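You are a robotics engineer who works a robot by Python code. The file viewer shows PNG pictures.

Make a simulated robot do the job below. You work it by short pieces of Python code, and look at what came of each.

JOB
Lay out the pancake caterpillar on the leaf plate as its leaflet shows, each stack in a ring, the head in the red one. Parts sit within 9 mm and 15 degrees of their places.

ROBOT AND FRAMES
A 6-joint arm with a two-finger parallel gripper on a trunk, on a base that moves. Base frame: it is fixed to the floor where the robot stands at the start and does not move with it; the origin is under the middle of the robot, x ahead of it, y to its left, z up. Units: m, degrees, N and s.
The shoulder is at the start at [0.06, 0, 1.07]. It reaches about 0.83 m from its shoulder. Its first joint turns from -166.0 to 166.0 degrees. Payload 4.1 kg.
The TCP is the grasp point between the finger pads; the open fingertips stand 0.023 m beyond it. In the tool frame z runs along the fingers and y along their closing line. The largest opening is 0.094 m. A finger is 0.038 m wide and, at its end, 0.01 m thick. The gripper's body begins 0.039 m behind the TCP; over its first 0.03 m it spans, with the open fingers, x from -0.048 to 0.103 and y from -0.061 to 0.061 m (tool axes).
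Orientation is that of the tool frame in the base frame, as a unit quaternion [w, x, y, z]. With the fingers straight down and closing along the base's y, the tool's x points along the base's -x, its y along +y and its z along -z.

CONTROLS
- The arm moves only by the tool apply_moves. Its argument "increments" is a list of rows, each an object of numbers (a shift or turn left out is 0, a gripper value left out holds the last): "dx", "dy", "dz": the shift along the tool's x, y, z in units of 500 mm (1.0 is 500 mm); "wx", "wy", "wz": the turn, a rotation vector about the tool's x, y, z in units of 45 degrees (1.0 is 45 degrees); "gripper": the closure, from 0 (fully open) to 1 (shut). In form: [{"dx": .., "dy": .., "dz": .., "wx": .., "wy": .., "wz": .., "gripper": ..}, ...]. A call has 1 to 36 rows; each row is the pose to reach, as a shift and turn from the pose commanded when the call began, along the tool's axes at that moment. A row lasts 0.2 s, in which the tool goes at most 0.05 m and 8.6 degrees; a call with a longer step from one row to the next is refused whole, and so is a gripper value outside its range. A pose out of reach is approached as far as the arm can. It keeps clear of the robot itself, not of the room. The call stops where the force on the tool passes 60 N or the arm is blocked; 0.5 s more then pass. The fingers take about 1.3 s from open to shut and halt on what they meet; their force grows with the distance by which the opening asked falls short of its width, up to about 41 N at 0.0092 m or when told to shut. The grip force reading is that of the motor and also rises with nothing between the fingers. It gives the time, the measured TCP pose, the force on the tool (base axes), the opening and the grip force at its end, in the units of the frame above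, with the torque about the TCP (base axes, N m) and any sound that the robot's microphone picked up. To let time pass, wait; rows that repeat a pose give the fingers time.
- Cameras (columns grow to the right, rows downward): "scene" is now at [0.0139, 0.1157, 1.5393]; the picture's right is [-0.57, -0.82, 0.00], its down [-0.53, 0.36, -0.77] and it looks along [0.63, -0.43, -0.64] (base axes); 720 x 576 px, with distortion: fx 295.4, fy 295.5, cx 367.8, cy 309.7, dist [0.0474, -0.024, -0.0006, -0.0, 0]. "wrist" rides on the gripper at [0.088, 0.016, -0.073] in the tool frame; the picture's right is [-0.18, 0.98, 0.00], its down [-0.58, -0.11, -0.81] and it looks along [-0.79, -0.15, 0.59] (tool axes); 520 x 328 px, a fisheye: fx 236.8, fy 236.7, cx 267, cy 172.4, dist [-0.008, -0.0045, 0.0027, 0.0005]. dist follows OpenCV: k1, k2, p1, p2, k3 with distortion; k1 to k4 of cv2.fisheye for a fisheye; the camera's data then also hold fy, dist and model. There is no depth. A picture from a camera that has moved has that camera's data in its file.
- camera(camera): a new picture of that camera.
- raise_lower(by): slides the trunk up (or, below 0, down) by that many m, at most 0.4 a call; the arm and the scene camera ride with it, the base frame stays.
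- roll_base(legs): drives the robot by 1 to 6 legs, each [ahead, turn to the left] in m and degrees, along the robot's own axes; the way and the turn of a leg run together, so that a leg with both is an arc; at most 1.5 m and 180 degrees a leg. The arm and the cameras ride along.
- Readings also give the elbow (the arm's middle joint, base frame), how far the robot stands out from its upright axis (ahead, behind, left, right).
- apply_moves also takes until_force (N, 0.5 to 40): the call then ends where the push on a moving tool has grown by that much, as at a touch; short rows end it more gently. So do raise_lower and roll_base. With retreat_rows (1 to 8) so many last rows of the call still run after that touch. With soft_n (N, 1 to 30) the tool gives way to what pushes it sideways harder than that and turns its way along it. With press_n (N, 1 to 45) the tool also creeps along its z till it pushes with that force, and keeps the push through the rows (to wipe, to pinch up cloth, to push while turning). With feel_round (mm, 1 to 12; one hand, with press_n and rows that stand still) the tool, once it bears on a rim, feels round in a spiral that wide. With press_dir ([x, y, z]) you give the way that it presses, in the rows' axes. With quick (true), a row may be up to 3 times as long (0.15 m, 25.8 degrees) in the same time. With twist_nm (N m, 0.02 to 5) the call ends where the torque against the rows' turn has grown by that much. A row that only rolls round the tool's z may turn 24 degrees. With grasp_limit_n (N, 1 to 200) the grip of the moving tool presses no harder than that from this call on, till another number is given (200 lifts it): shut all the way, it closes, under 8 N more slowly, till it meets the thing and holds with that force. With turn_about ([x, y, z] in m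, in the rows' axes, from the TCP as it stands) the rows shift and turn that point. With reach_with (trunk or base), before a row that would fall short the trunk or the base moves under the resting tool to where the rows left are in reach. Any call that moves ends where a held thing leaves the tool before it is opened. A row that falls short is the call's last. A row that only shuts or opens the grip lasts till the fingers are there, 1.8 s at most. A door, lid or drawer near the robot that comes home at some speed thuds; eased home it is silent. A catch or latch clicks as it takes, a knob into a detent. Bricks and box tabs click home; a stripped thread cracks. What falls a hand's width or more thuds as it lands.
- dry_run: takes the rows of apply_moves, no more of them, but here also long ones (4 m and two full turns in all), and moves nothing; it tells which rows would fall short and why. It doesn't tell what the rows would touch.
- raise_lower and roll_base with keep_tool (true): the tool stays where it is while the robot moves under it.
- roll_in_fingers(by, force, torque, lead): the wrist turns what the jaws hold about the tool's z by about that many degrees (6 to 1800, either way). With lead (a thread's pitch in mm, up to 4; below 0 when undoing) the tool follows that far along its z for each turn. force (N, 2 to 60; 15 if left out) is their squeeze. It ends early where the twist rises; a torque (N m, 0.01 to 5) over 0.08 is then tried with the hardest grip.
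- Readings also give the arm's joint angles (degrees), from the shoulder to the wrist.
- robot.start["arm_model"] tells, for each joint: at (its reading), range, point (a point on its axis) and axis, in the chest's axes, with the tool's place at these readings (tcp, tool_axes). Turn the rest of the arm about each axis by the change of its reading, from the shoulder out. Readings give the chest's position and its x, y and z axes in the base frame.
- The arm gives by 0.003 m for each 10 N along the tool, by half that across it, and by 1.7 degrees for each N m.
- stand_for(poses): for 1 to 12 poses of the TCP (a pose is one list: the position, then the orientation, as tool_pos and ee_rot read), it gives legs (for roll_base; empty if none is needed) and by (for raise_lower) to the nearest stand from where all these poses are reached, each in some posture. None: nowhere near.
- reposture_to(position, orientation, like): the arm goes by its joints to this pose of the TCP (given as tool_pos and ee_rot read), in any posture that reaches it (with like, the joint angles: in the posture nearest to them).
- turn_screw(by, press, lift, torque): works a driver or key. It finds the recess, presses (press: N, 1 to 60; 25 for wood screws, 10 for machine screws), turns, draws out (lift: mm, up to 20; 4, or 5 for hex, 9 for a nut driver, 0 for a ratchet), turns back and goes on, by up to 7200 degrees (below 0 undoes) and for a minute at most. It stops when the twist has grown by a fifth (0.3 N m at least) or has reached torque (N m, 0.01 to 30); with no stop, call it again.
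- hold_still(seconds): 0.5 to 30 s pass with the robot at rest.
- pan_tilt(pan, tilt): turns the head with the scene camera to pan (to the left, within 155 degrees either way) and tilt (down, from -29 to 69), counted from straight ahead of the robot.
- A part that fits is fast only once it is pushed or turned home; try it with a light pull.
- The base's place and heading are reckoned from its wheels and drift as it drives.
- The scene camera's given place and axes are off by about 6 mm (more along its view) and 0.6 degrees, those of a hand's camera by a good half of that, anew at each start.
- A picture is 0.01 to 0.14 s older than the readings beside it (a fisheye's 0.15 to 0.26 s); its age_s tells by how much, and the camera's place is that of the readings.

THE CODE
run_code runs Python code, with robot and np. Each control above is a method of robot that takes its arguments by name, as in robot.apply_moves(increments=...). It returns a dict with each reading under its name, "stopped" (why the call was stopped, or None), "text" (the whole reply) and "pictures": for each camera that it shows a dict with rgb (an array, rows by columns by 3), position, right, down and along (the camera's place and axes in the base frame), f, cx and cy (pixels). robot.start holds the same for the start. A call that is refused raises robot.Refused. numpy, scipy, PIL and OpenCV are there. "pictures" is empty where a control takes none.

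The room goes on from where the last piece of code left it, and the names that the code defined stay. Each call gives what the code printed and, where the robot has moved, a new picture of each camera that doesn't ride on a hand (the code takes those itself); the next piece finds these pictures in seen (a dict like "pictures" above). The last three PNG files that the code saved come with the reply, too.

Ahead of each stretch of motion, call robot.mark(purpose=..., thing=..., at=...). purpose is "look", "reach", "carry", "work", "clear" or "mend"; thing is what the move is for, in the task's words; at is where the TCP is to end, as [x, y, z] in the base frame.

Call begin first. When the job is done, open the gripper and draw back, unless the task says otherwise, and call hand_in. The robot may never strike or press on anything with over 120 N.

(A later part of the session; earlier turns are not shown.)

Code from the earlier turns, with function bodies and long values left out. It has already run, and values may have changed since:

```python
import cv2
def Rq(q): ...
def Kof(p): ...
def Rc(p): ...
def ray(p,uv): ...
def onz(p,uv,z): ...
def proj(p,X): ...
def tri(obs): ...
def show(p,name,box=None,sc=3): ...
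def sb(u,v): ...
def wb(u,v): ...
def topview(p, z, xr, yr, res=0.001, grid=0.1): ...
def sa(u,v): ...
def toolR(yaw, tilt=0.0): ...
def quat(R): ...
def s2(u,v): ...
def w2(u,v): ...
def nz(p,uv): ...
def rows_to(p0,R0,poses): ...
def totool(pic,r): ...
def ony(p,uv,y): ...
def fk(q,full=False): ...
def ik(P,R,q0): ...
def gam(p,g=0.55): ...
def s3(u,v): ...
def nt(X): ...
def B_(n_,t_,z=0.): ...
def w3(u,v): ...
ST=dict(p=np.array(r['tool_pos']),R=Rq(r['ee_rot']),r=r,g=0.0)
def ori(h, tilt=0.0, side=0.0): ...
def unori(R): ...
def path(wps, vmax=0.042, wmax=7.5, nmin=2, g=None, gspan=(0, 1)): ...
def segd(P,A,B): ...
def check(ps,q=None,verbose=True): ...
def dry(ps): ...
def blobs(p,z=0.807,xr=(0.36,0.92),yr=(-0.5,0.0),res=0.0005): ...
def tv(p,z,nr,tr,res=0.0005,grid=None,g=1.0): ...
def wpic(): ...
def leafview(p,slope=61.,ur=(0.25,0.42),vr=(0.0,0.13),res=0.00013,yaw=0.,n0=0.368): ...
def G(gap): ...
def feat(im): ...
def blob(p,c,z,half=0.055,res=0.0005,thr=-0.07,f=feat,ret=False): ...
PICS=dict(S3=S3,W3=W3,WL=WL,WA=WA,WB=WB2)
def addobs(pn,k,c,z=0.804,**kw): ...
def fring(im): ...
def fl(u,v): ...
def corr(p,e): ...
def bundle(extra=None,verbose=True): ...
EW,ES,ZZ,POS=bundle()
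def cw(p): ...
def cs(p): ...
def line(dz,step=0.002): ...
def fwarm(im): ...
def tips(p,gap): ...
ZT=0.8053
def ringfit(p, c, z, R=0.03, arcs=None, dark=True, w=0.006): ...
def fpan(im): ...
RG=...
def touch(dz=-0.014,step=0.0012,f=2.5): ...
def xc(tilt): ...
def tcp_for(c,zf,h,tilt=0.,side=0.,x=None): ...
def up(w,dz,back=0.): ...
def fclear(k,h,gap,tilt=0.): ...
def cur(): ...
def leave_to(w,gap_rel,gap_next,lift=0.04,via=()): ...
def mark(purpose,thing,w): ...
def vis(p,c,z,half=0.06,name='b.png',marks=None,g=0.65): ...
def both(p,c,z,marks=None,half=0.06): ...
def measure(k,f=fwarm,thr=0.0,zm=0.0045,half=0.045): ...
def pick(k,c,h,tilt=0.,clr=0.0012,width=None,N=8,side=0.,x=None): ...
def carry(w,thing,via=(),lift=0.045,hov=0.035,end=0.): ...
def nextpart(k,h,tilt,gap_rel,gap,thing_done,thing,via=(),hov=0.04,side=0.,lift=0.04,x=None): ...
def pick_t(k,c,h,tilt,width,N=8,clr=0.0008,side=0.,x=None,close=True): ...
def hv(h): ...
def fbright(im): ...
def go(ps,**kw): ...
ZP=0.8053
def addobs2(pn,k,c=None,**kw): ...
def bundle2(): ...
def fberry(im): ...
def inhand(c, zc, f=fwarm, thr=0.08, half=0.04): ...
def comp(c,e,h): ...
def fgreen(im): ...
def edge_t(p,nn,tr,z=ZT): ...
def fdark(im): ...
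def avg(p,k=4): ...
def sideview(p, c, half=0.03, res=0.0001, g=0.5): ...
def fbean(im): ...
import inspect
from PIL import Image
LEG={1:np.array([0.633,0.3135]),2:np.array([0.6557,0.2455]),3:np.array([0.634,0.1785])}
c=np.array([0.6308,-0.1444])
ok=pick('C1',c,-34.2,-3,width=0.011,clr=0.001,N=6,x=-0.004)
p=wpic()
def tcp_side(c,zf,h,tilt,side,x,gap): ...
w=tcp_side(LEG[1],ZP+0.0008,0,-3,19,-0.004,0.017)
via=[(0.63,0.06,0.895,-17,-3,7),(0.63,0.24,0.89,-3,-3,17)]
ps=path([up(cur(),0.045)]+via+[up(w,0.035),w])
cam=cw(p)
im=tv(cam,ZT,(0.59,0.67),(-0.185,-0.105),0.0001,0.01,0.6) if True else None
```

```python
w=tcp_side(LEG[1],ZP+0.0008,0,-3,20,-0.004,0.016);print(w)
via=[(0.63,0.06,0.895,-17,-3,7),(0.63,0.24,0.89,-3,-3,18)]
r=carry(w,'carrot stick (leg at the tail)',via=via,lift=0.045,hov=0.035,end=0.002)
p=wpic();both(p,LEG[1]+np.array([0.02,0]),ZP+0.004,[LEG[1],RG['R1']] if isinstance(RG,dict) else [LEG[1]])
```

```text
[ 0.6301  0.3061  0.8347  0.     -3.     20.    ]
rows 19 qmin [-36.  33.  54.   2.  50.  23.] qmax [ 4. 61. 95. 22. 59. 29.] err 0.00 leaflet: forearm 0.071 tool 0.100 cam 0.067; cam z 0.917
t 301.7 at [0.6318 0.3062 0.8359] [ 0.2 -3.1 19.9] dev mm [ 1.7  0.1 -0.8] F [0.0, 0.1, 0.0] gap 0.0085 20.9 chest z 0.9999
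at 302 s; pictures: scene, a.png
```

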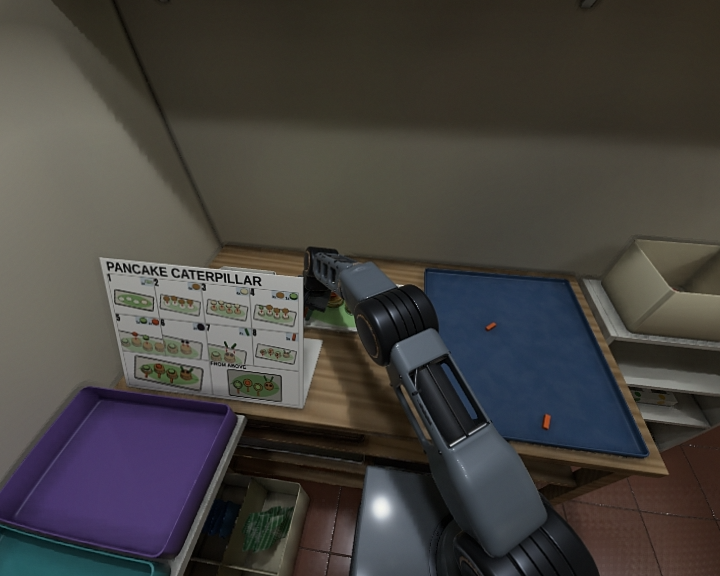

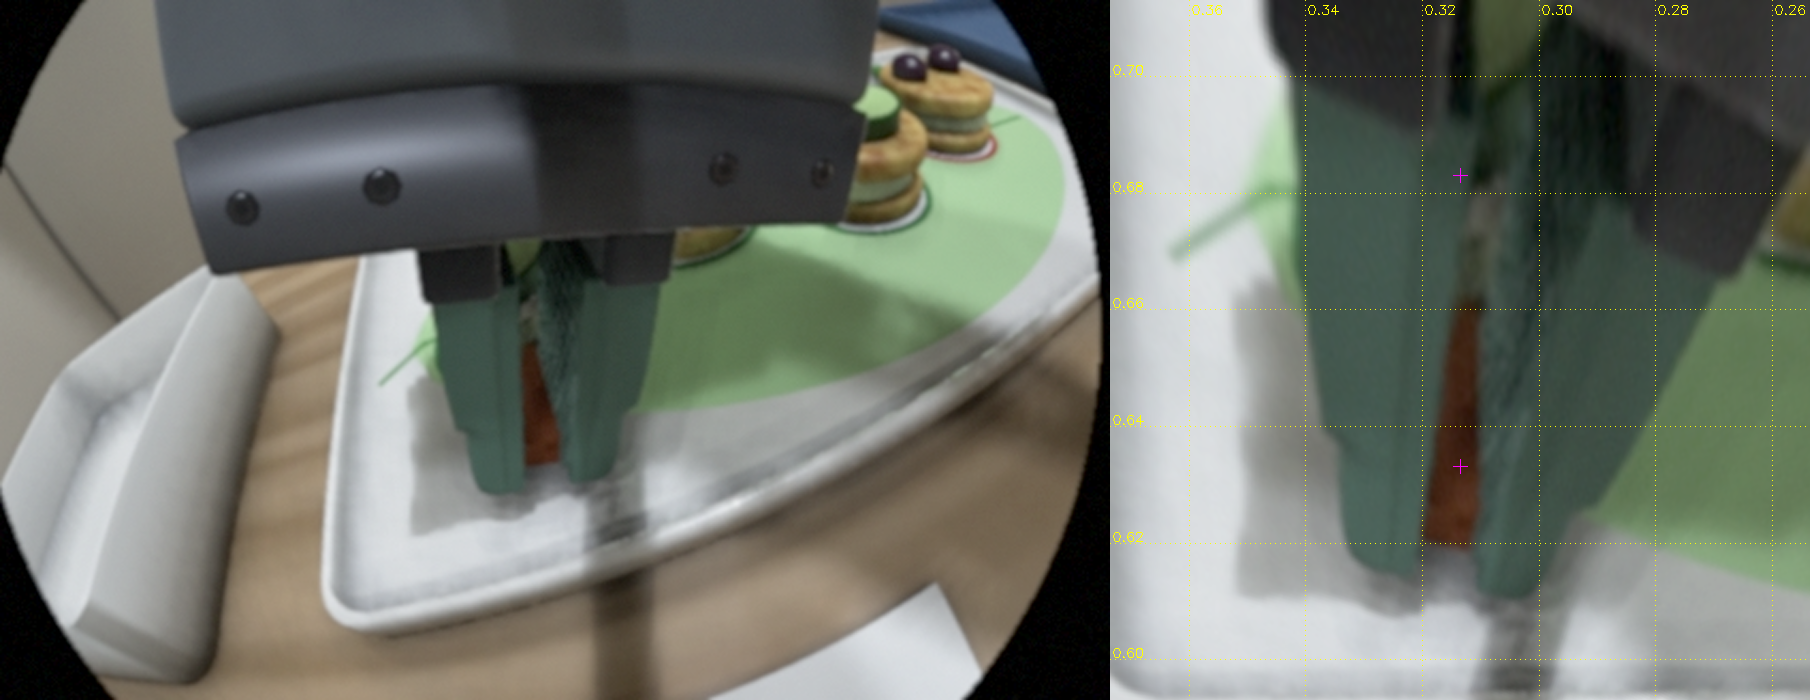

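```python
r=touch(-0.0025,0.001,2.2)
if r['stopped'] is None:
    k='C2';h=-46.6
    w=tcp_for(POS[k],ZT+0.0012,h,-3,0,-0.004)
    w0=cur()
    ps=path([up(w0,0.035),(0.63,0.24,0.89,-3,-3,18),(0.635,0.04,0.895,-22,-3,7),up(w,0.035)]);check(ps)
    mark("clear","carrot stick (leg at the tail)",up(w0,0.035))
    r=go([(ST['p'],ST['R'],G(0.0175))])
    p=wpic();both(p,LEG[1]+np.array([0.02,0]),ZP+0.004,[LEG[1],RG['R1']])
```

```text
t 302.6 at [0.6312 0.3056 0.8332] [ 0.3 -3.  19.9] dev mm [ 0.4 -0.6 -0.7] F [0.3, -0.3, -0.1] gap 0.0085 21.2 chest z 0.9999
rows 16 qmin [-36.  34.  55.   2.  54.  23.] qmax [10. 60. 92. 21. 60. 35.] err 0.00 leaflet: forearm 0.073 tool 0.105 cam 0.071; cam z 0.927
t 303.4 at [0.6303 0.3073 0.8327] [ 0.3 -3.  19.9] dev mm [-0.5  1.1 -1.2] F [-0.6, -0.4, 1.1] gap 0.0173 0.0 chest z 1.0
at 303 s; pictures: scene, a.png
```

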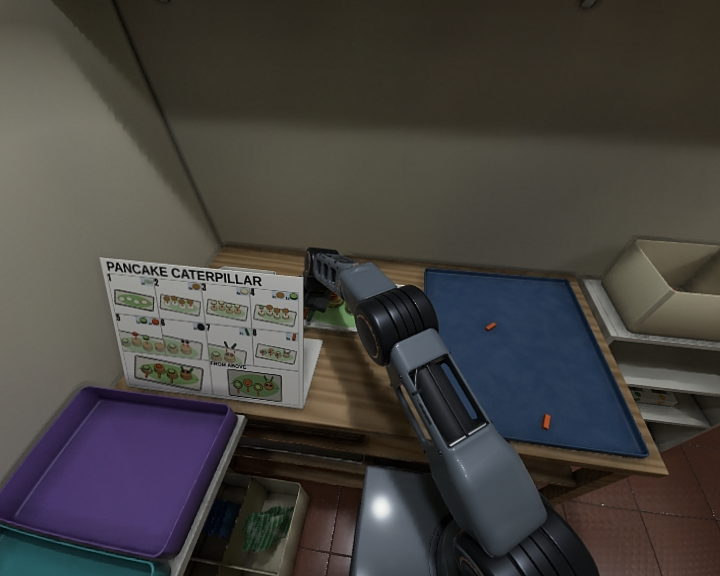

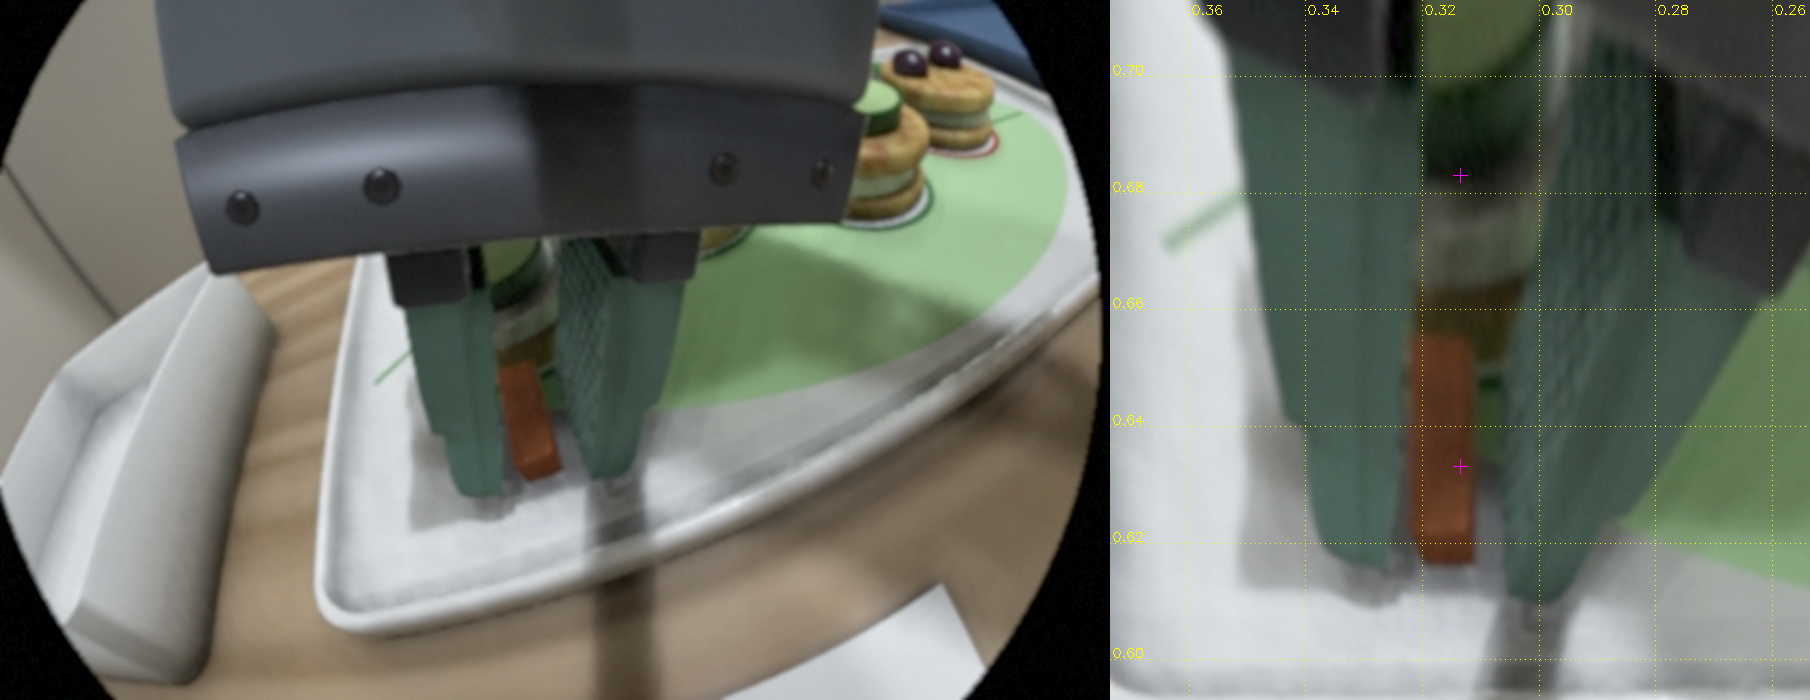

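```python
k='C2';h=-46.6
w=tcp_for(POS[k],ZT+0.0012,h,-3,0,-0.004)
w0=cur()
ps=path([up(w0,0.035),(0.63,0.24,0.89,-3,-3,18),(0.635,0.04,0.895,-22,-3,7),up(w,0.035)])
rows=[(P,R,G(0.0175) if i<4 else G(0.028)) for i,(P,R,_) in enumerate(ps)];check(rows)
mark("reach","carrot stick (leg)",w)
r=go(rows)
p,o=measure('C2',f=fwarm,thr=0.1,zm=0.004,half=0.03)
```

```text
rows 16 qmin [-36.  34.  54.   2.  54.  23.] qmax [10. 60. 92. 21. 60. 35.] err 0.00 leaflet: forearm 0.073 tool 0.105 cam 0.071; cam z 0.927
t 307.0 at [ 0.6599 -0.2014  0.8671] [-46.5  -2.9   0. ] dev mm [-0.7 -0.9  1.7] F [0.2, -0.2, 0.7] gap 0.0274 0.0 chest z 0.9999
C2 [ 0.6625 -0.2041] shift mm [-0.  -1.5] size [0.0409 0.0134] ang -48.2 False
at 307 s; pictures: scene, a.png
```

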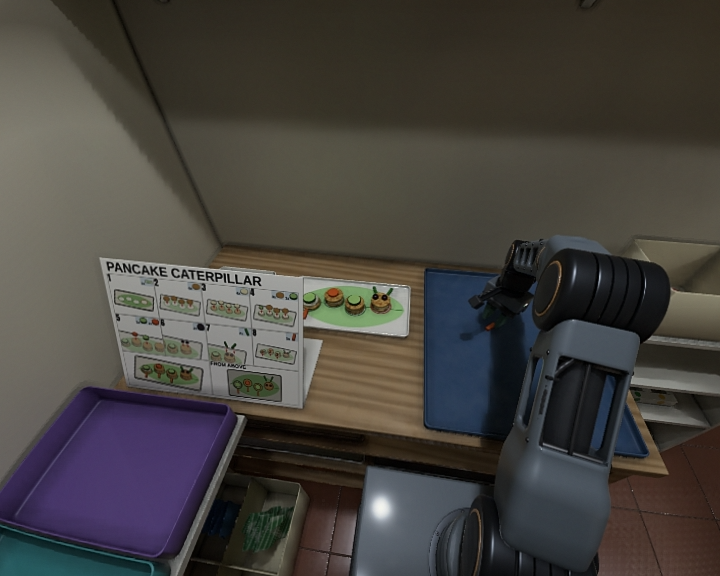

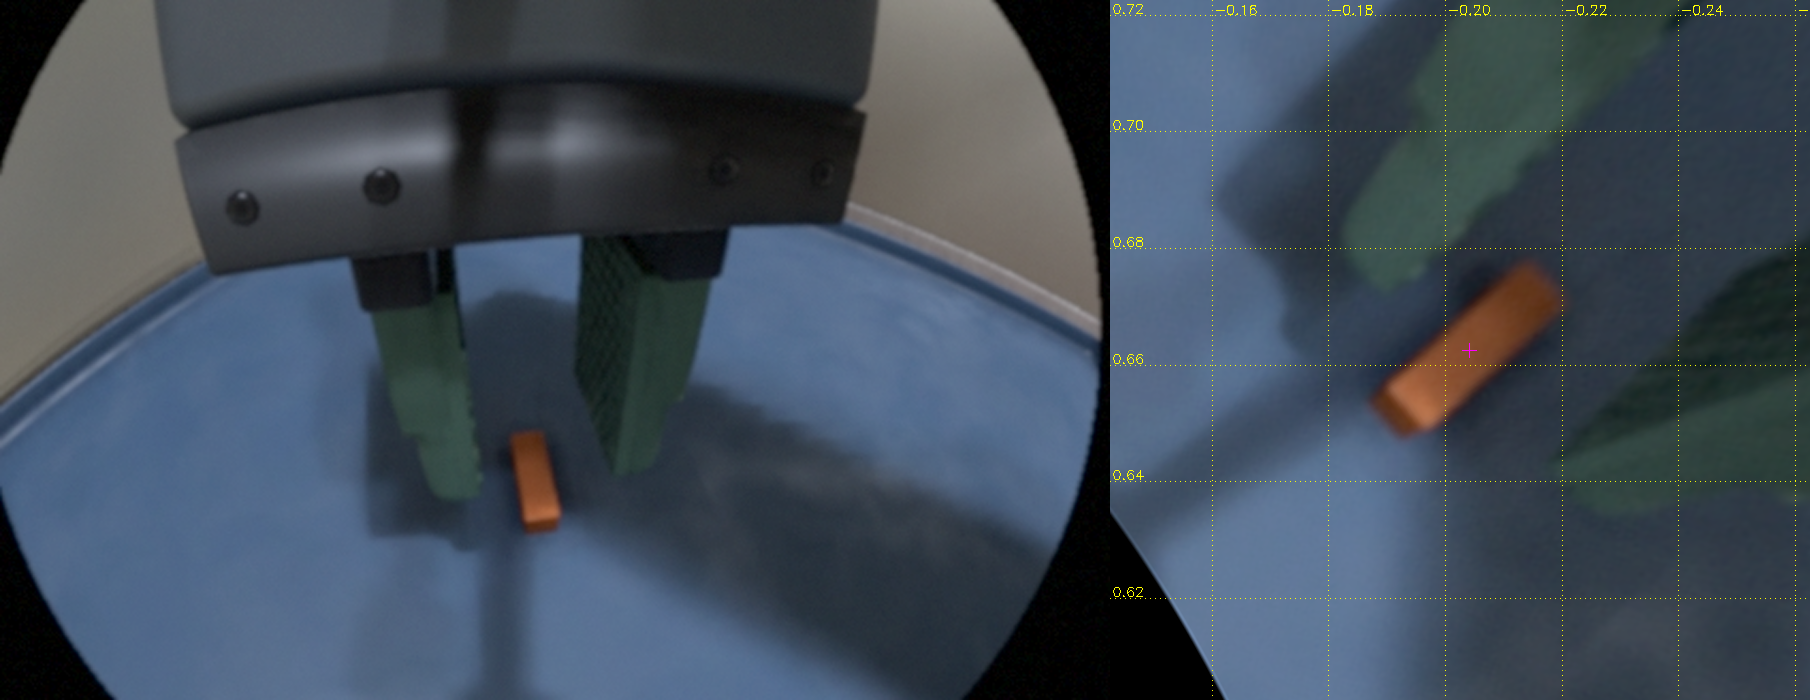

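```python
c=np.array([0.6624,-0.2037])
ok=pick('C2',c,-47.4,-3,width=0.0095,clr=0.001,N=6,x=-0.004)
print(ok,ST['r']['finger_gap'],ST['r']['stopped'],ST['r']['wrist_force'])
if ok:
    w=tcp_for(LEG[2]-np.array([0.001,0]),ZP+0.001,0,-3,0,-0.004);print(w)
    via=[(0.635,0.02,0.895,-24,-3,0),(0.643,0.18,0.892,-5,-3,0)]
    r=carry(w,'carrot stick (leg at the second stack)',via=via,lift=0.045,hov=0.04,end=0.003)
p=wpic();both(p,LEG[2]+np.array([0.02,0]),ZP+0.004,[LEG[2],RG['R2']])
```

```text
t 311.5 at [ 0.6611 -0.202   0.8303] [-47.3  -2.9   0. ] dev mm [ 0.6 -0.4  0.1] F [-0.2, -0.1, 0.4] gap 0.0084 33.7 chest z 0.9999
True 0.0084 None [-0.2, -0.1, 0.4]
[ 0.6519  0.2455  0.8302  0.     -3.      0.    ]
rows 19 qmin [-35.  35.  44.   2.  54.  34.] qmax [10. 66. 90.  2. 76. 37.] err 0.00 leaflet: forearm 0.082 tool 0.098 cam 0.065; cam z 0.913
t 315.6 at [0.6519 0.2453 0.8324] [-0.  -2.7 -0.3] dev mm [-0.  -0.2 -0.8] F [0.3, -0.5, -0.1] gap 0.0091 7.3 chest z 0.9999
at 316 s; pictures: scene, a.png
```

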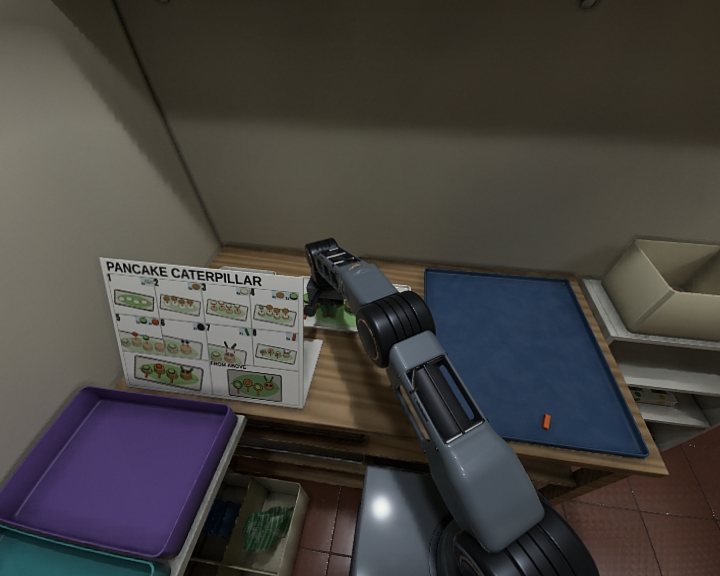

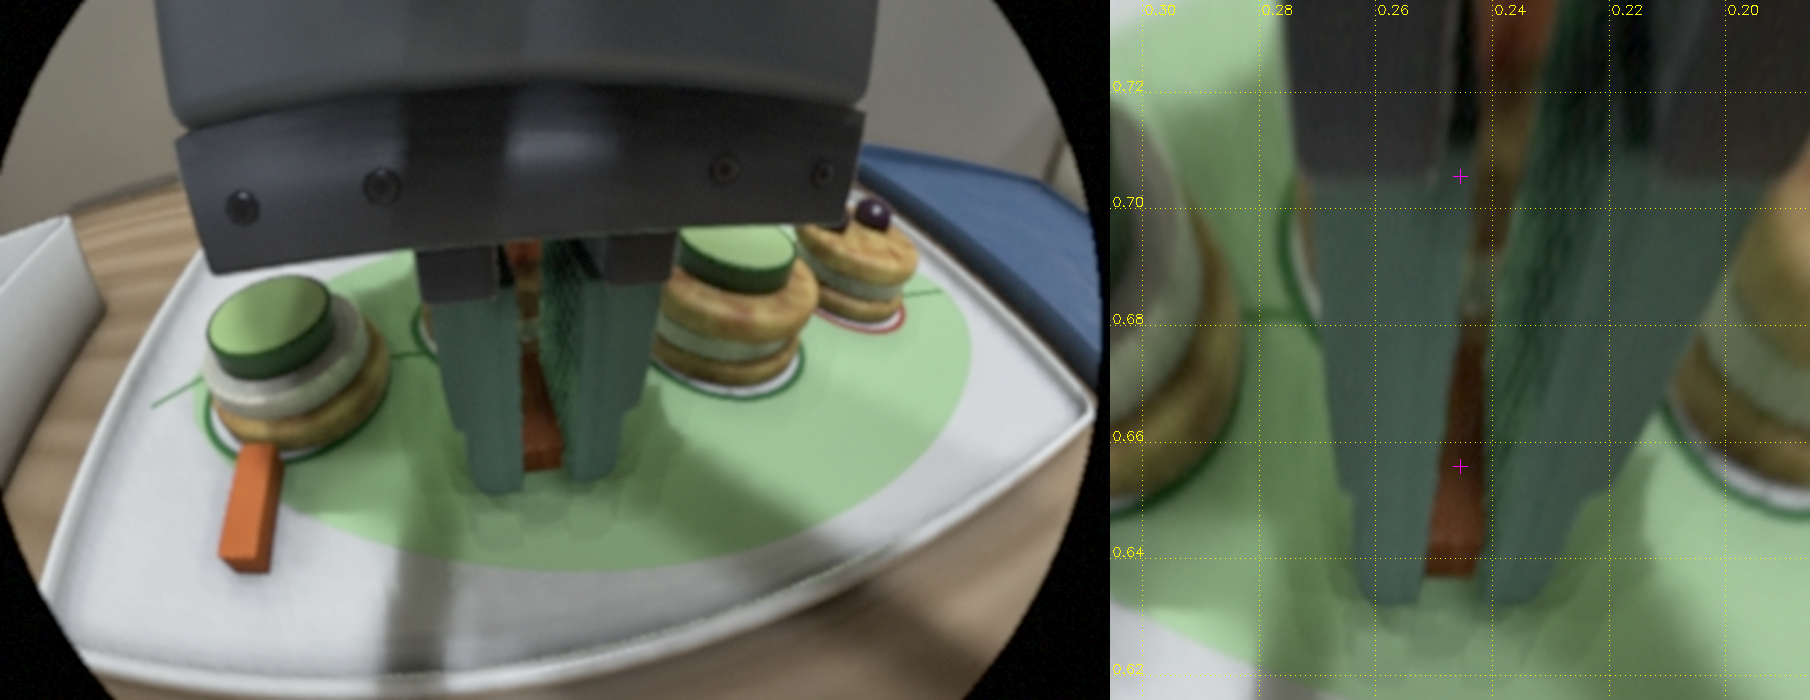

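```python
p_leg1=p
r=touch(-0.006,0.001,2.2)
w=tcp_for(POS['C3'],ZT+0.0012,-20,-3,0,-0.004)
via=[(0.635,0.16,0.89,-3,-3,0),(0.53,-0.08,0.895,-12,-3,0)]
rows=leave_to(up(w,0.035),0.0175,0.028,via=via,lift=0.045);check(rows);dry(rows)
Image.fromarray(tv(cw(p_leg1),ZP+0.004,(0.60,0.72),(0.27,0.37),0.00015,0.01,0.8)).save('a.png')
```

```text
STOP stopped in row 6: the force on the tool changed by as much as was asked; the commanded pose now lies on the row's line, as far along as the tool got 
t 317.3 at [0.652  0.2472 0.8306] [-0.  -2.7 -0.3] dev mm [0. 0. 0.] F [-0.6, 0.5, 0.6] gap 0.0091 7.4 chest z 0.9999
rows 19 qmin [-35.  11.  44.  -1.  38. -12.] qmax [ 32.  66. 133.   2.  76.  34.] err 0.00 leaflet: forearm 0.082 tool 0.097 cam 0.064; cam z 0.910
every row is in reach
at 317 s; pictures: scene, a.png
```

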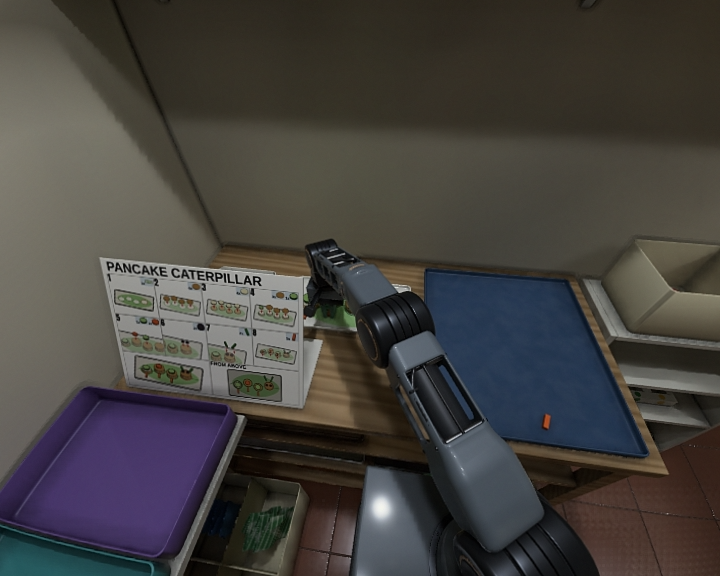

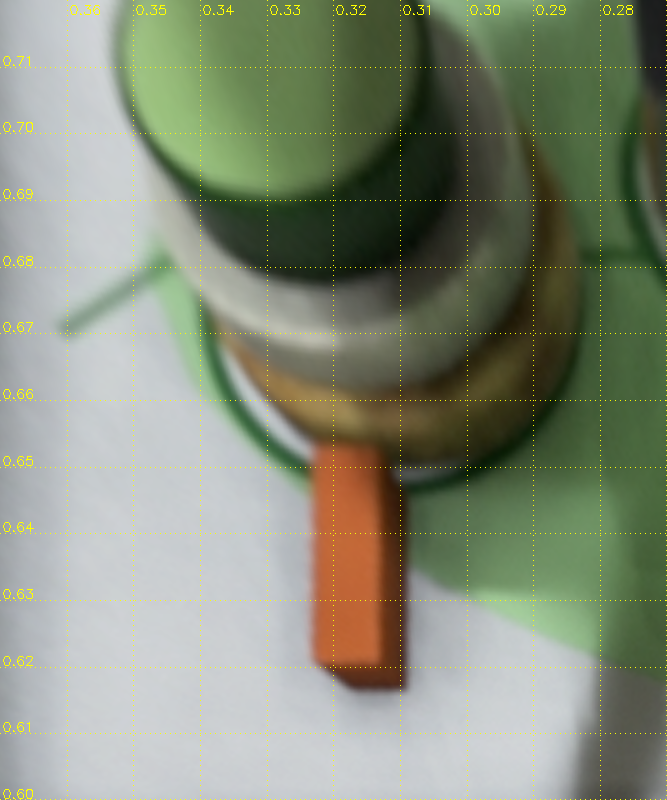

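```python
r=nextpart('C3',-20,-3,0.0175,0.028,'carrot stick (leg at the second stack)','carrot stick (leg)',via=via,hov=0.035,lift=0.045,x=-0.004)
p,o=measure('C3',f=fwarm,thr=0.1,zm=0.004,half=0.03)
```

```text
rows 19 qmin [-35.  11.  44.  -1.  38. -12.] qmax [ 32.  66. 133.   2.  76.  34.] err 0.00 leaflet: forearm 0.082 tool 0.097 cam 0.064; cam z 0.910
t 318.3 at [0.6531 0.247  0.8299] [ 0.1 -2.7 -0.3] dev mm [ 1.2  1.6 -0.7] F [0.4, -0.5, 0.4] gap 0.0174 0.1 chest z 0.9999
t 322.4 at [ 0.409  -0.283   0.8641] [-20.   -2.8  -0. ] dev mm [ 1.  -1.1 -1.3] F [-0.2, -0.5, 0.1] gap 0.0284 0.1 chest z 0.9999
C3 [ 0.4101 -0.2837] shift mm [-0.6 -0.8] size [0.0416 0.0138] ang -22.4 False
at 322 s; pictures: scene, a.png
```

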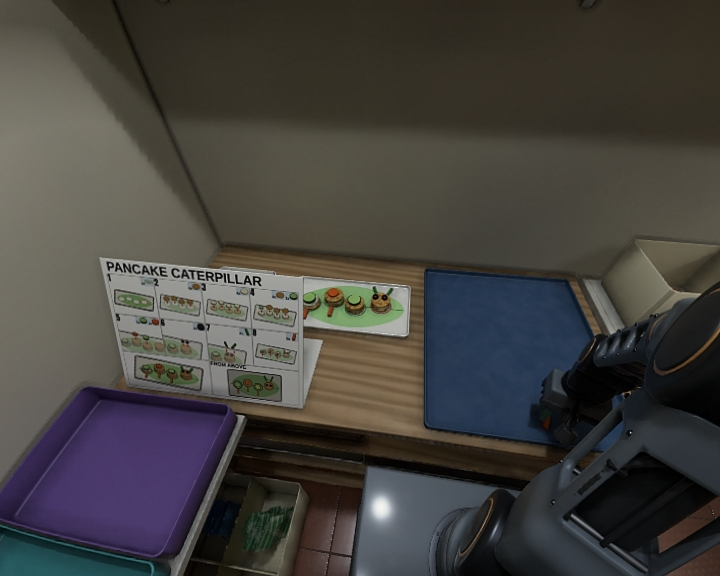

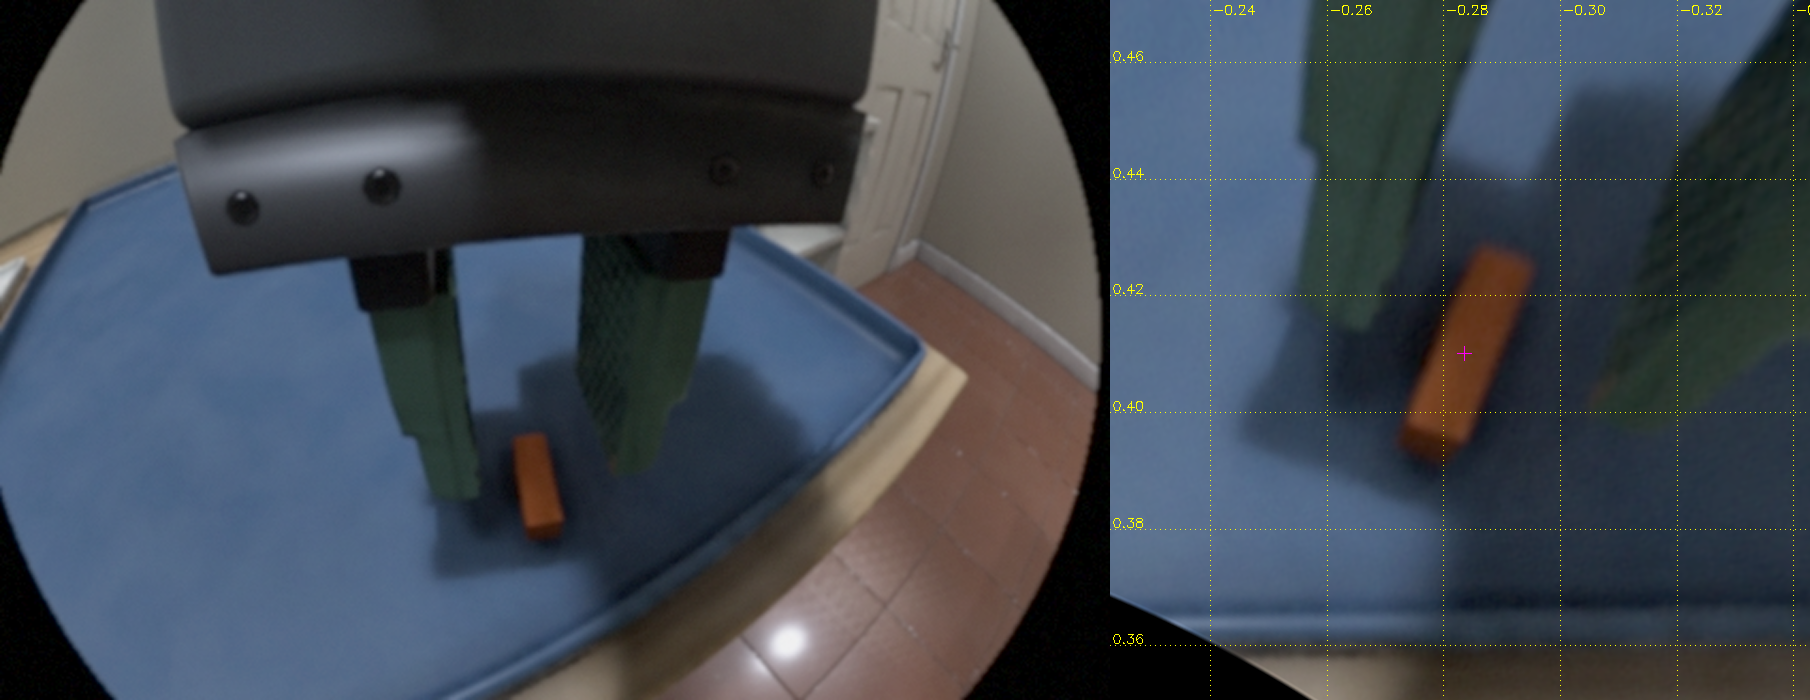

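```python
c=np.array([0.4100,-0.2833])
ok=pick('C3',c,-21.4,-3,width=0.0095,clr=0.001,N=6,x=-0.004)
print(ok,ST['r']['finger_gap'],ST['r']['stopped'],ST['r']['wrist_force'])
if ok:
    w=tcp_for(LEG[3]-np.array([0.0005,0]),ZP+0.001,0,-3,0,-0.004);print(w)
    via=[(0.51,-0.08,0.895,-12,-3,0),(0.605,0.12,0.89,-2,-3,0)]
    r=carry(w,'carrot stick (leg at the third stack)',via=via,lift=0.045,hov=0.04,end=0.003)
p=wpic();both(p,LEG[3]+np.array([0.02,0]),ZP+0.004,[LEG[3],RG['R3']])
```

```text
t 325.4 at [ 0.4075 -0.281   0.8293] [-21.2  -2.8  -0.2] dev mm [ 0.1  1.3 -0.9] F [-0.2, -0.4, 0.3] gap 0.0089 18.3 chest z 0.9999
True 0.0089 None [-0.2, -0.4, 0.3]
[ 0.6307  0.1785  0.8302  0.     -3.      0.    ]
rows 21 qmin [-31.   8.  69.  -1.  34. -11.] qmax [ 32.  53. 134.   2.  64.  30.] err 0.00 leaflet: forearm 0.120 tool 0.103 cam 0.067; cam z 0.913
t 329.9 at [0.6313 0.1781 0.8337] [-0.3 -3.2  0.2] dev mm [ 0.6 -0.4  0.5] F [-1.3, -0.6, 0.8] gap 0.0088 17.5 chest z 0.9999
at 330 s; pictures: scene, a.png
```

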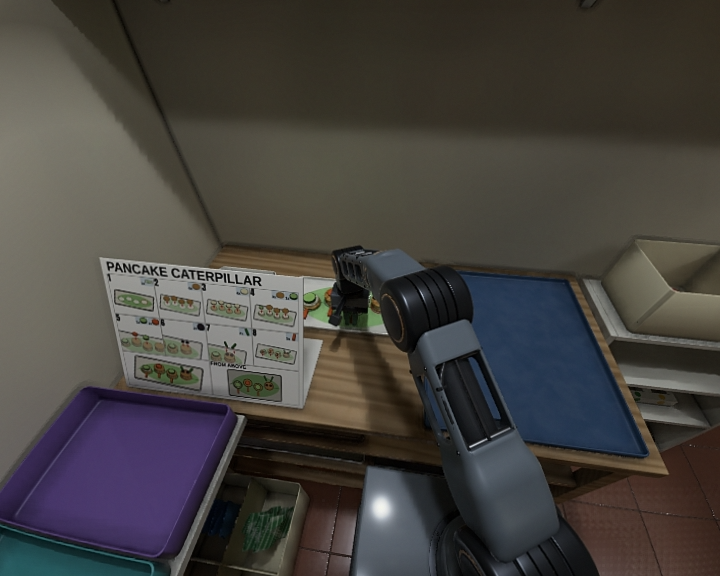

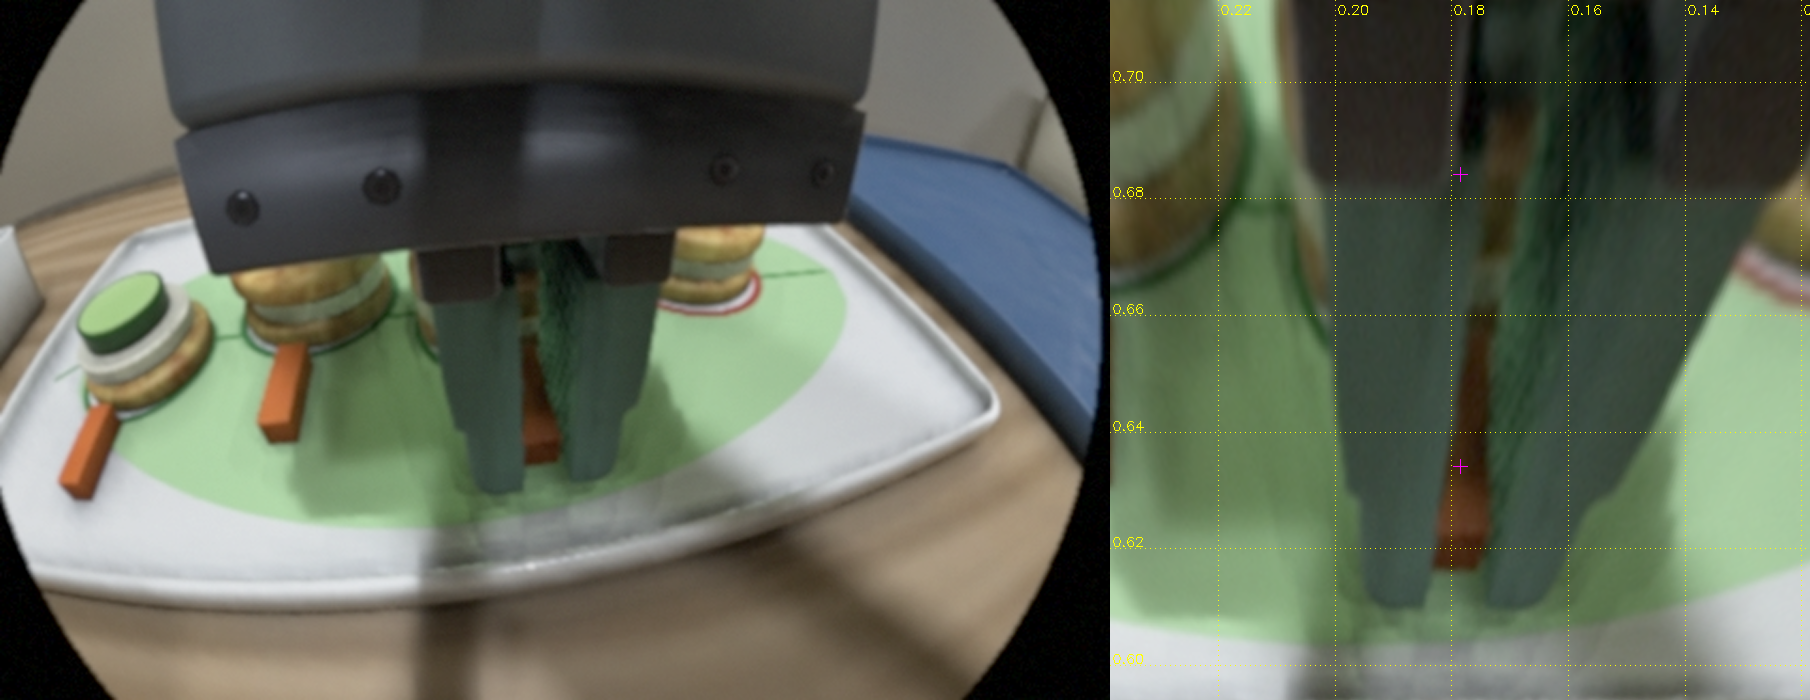

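```python
r=touch(-0.006,0.001,2.2)
w0=cur();wend=(0.595,0.13,0.96,5,-10,0)
ps=path([up(w0,0.045),wend])
rows=[(ST['p'],ST['R'],G(0.0175))]+[(P,R,G(0.0175) if i<4 else 0.0) for i,(P,R,_) in enumerate(ps)]
check(rows)
mark("clear","carrot stick (leg at the third stack)",wend)
r=go(rows)
p=wpic();pfin=p
a_=cv2.resize(gam(p,0.8)[::-1,::-1],(1110,700),interpolation=cv2.INTER_CUBIC)
Image.fromarray(a_).save('a.png')
Image.fromarray(tv(cw(p),ZP+0.004,(0.59,0.80),(0.03,0.38),0.0003,0.02,0.8)).save('b.png')
```

```text
STOP stopped in row 4: the force on the tool changed by as much as was asked; the commanded pose now lies on the row's line, as far along as the tool got 
t 331.2 at [0.6294 0.1789 0.8302] [-0.3 -3.2  0.2] dev mm [0. 0. 0.] F [0.1, 0.1, 0.3] gap 0.0088 17.7 chest z 0.9999
rows 7 qmin [-31.  36.  69.   2.  60.  21.] qmax [-27.  53.  76.   4.  77.  30.] err 0.00 leaflet: forearm 0.120 tool 0.102 cam 0.067; cam z 0.910
t 333.8 at [0.5945 0.1307 0.9603] [  5.3 -10.   -0.2] dev mm [-0.5  0.7  0.3] F [-0.6, 0.4, -0.4] gap 0.0939 0.0 chest z 0.9999
at 334 s; pictures: scene, a.png, b.png
```

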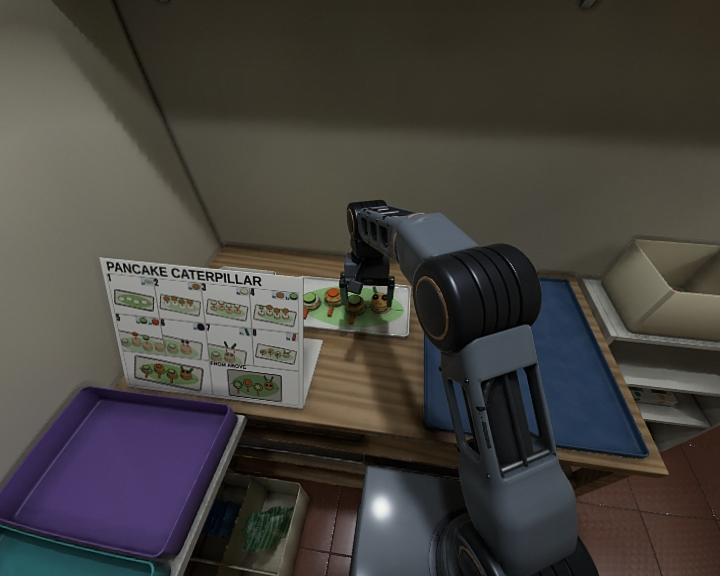

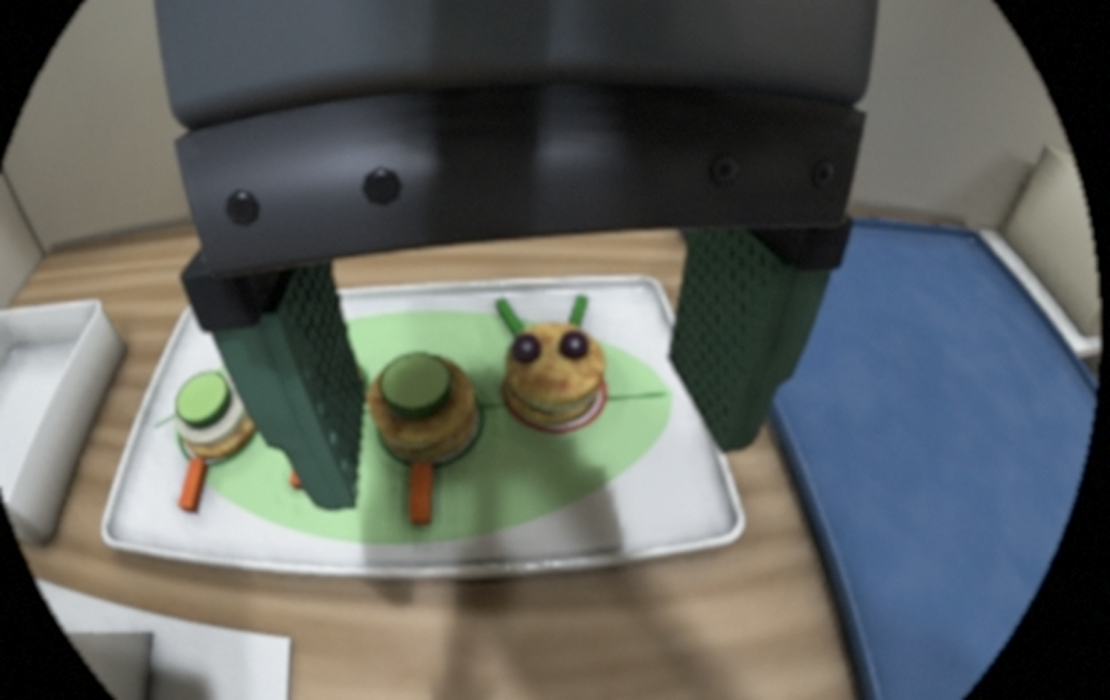

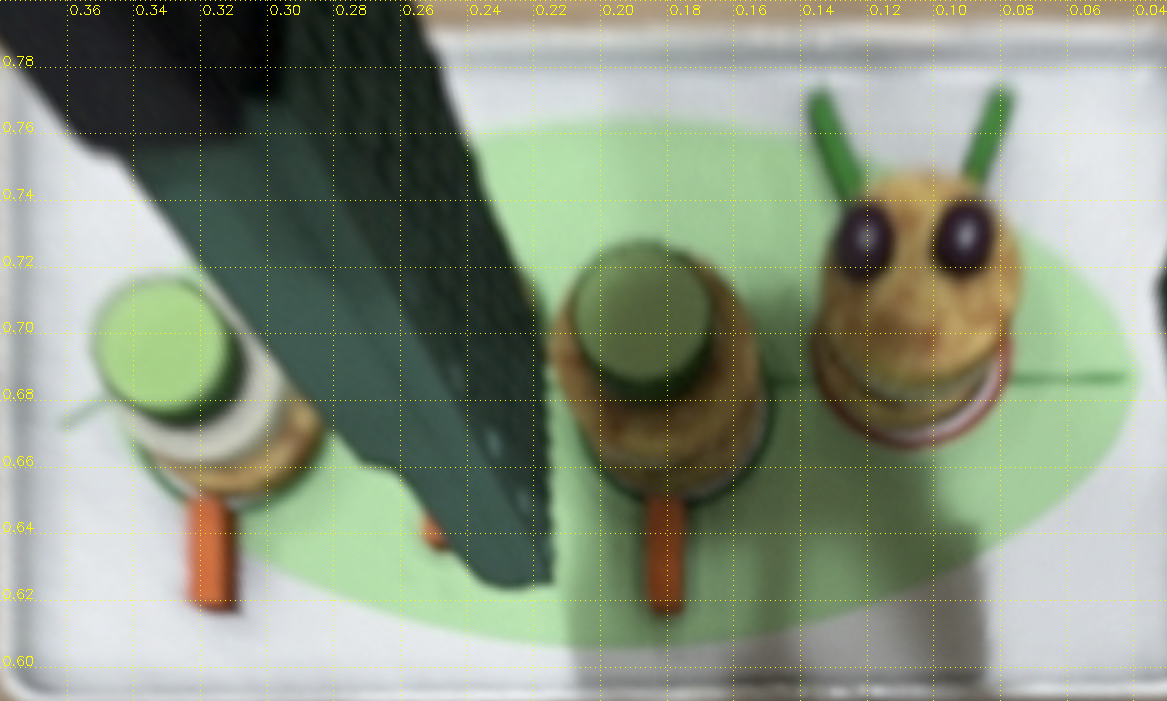

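```python
s=robot.camera(camera='scene')['pictures']['scene']
im=s['rgb']
Image.fromarray(im[250:415,95:320]).resize((1350,990),Image.LANCZOS).save('a.png')
Image.fromarray(im[265:345,290:420]).resize((1300,800),Image.LANCZOS).save('b.png')
import os,glob
print(sorted(glob.glob('*.png'))); print(type(PICS), list(PICS.keys()) if isinstance(PICS,dict) else len(PICS))
```

```text
['a.png', 'b.png', 'c.png', 'w.png']
<class 'dict'> ['S3', 'W3', 'WL', 'WA', 'WB', 'WC', 'WP7', 'WW4', 'WC3', 'WD', 'WW3', 'WP6', 'WG2', 'WG1', 'WT1', 'WB2a', 'WB2b', 'WB2c', 'WA1']
at 334 s; pictures: a.png, b.png
```

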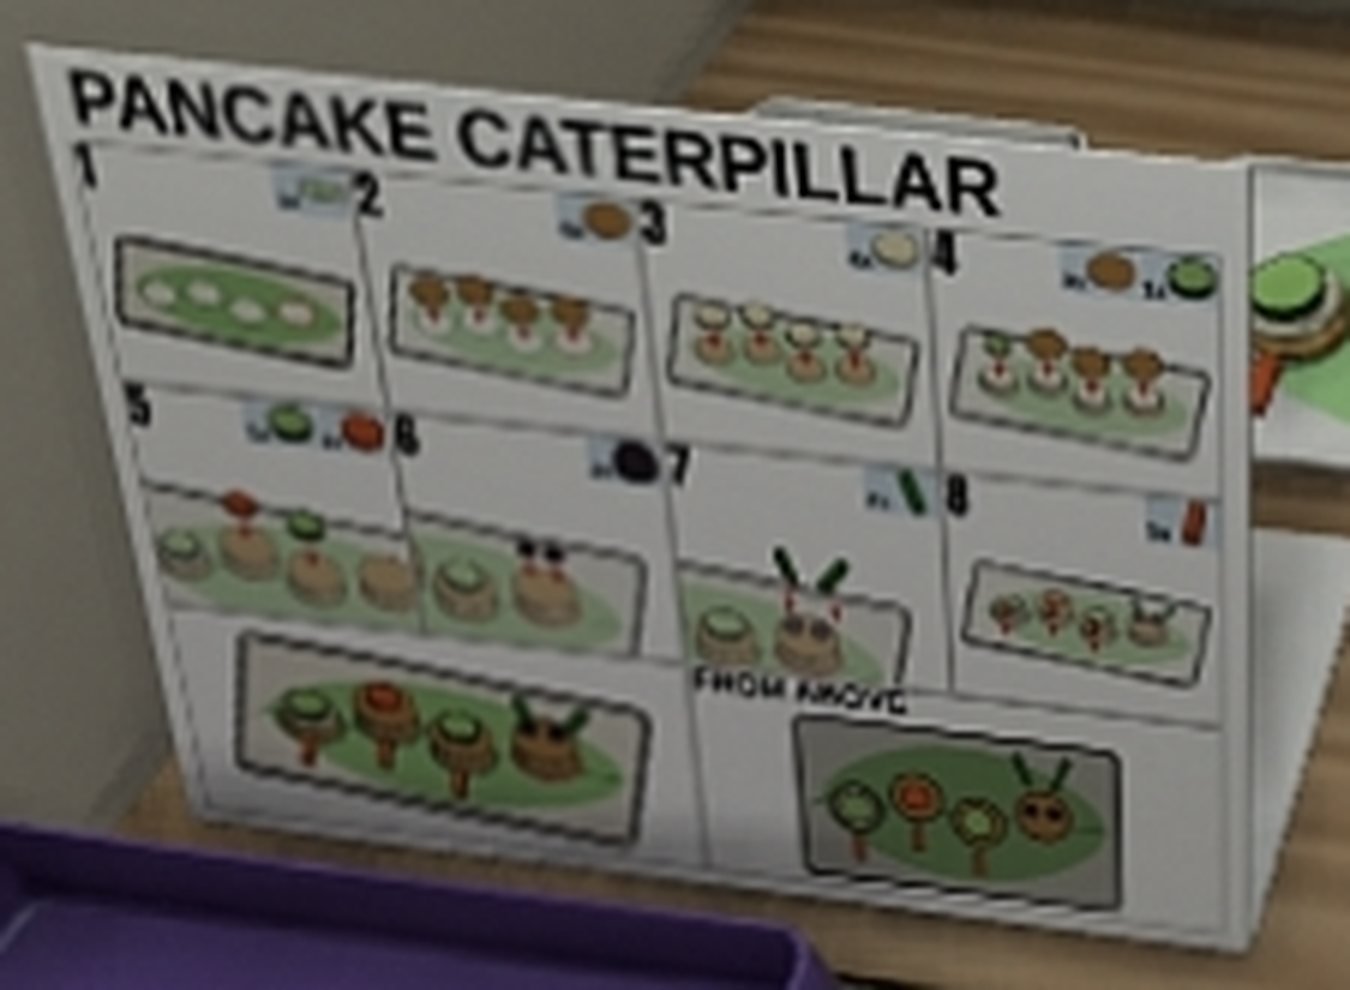

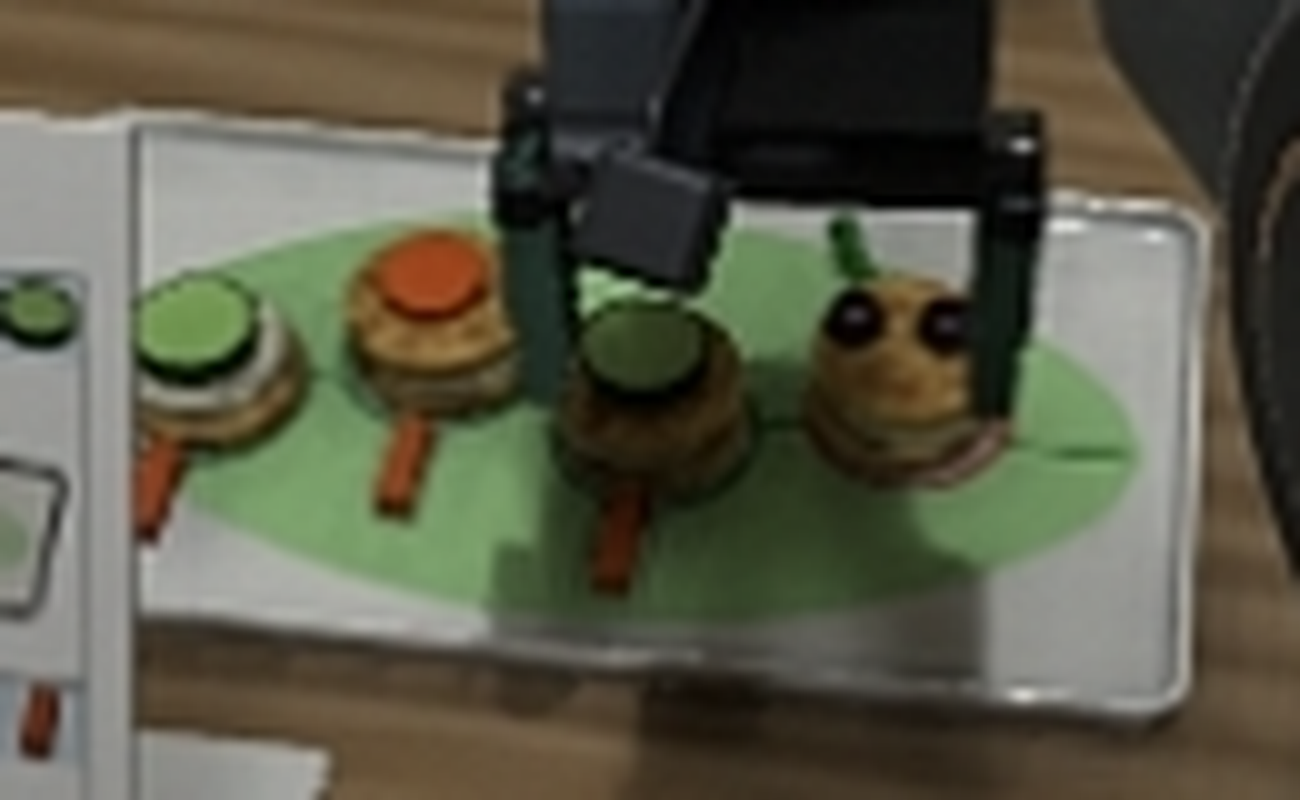

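Request:
hand_in()

```text
Handed in.
```

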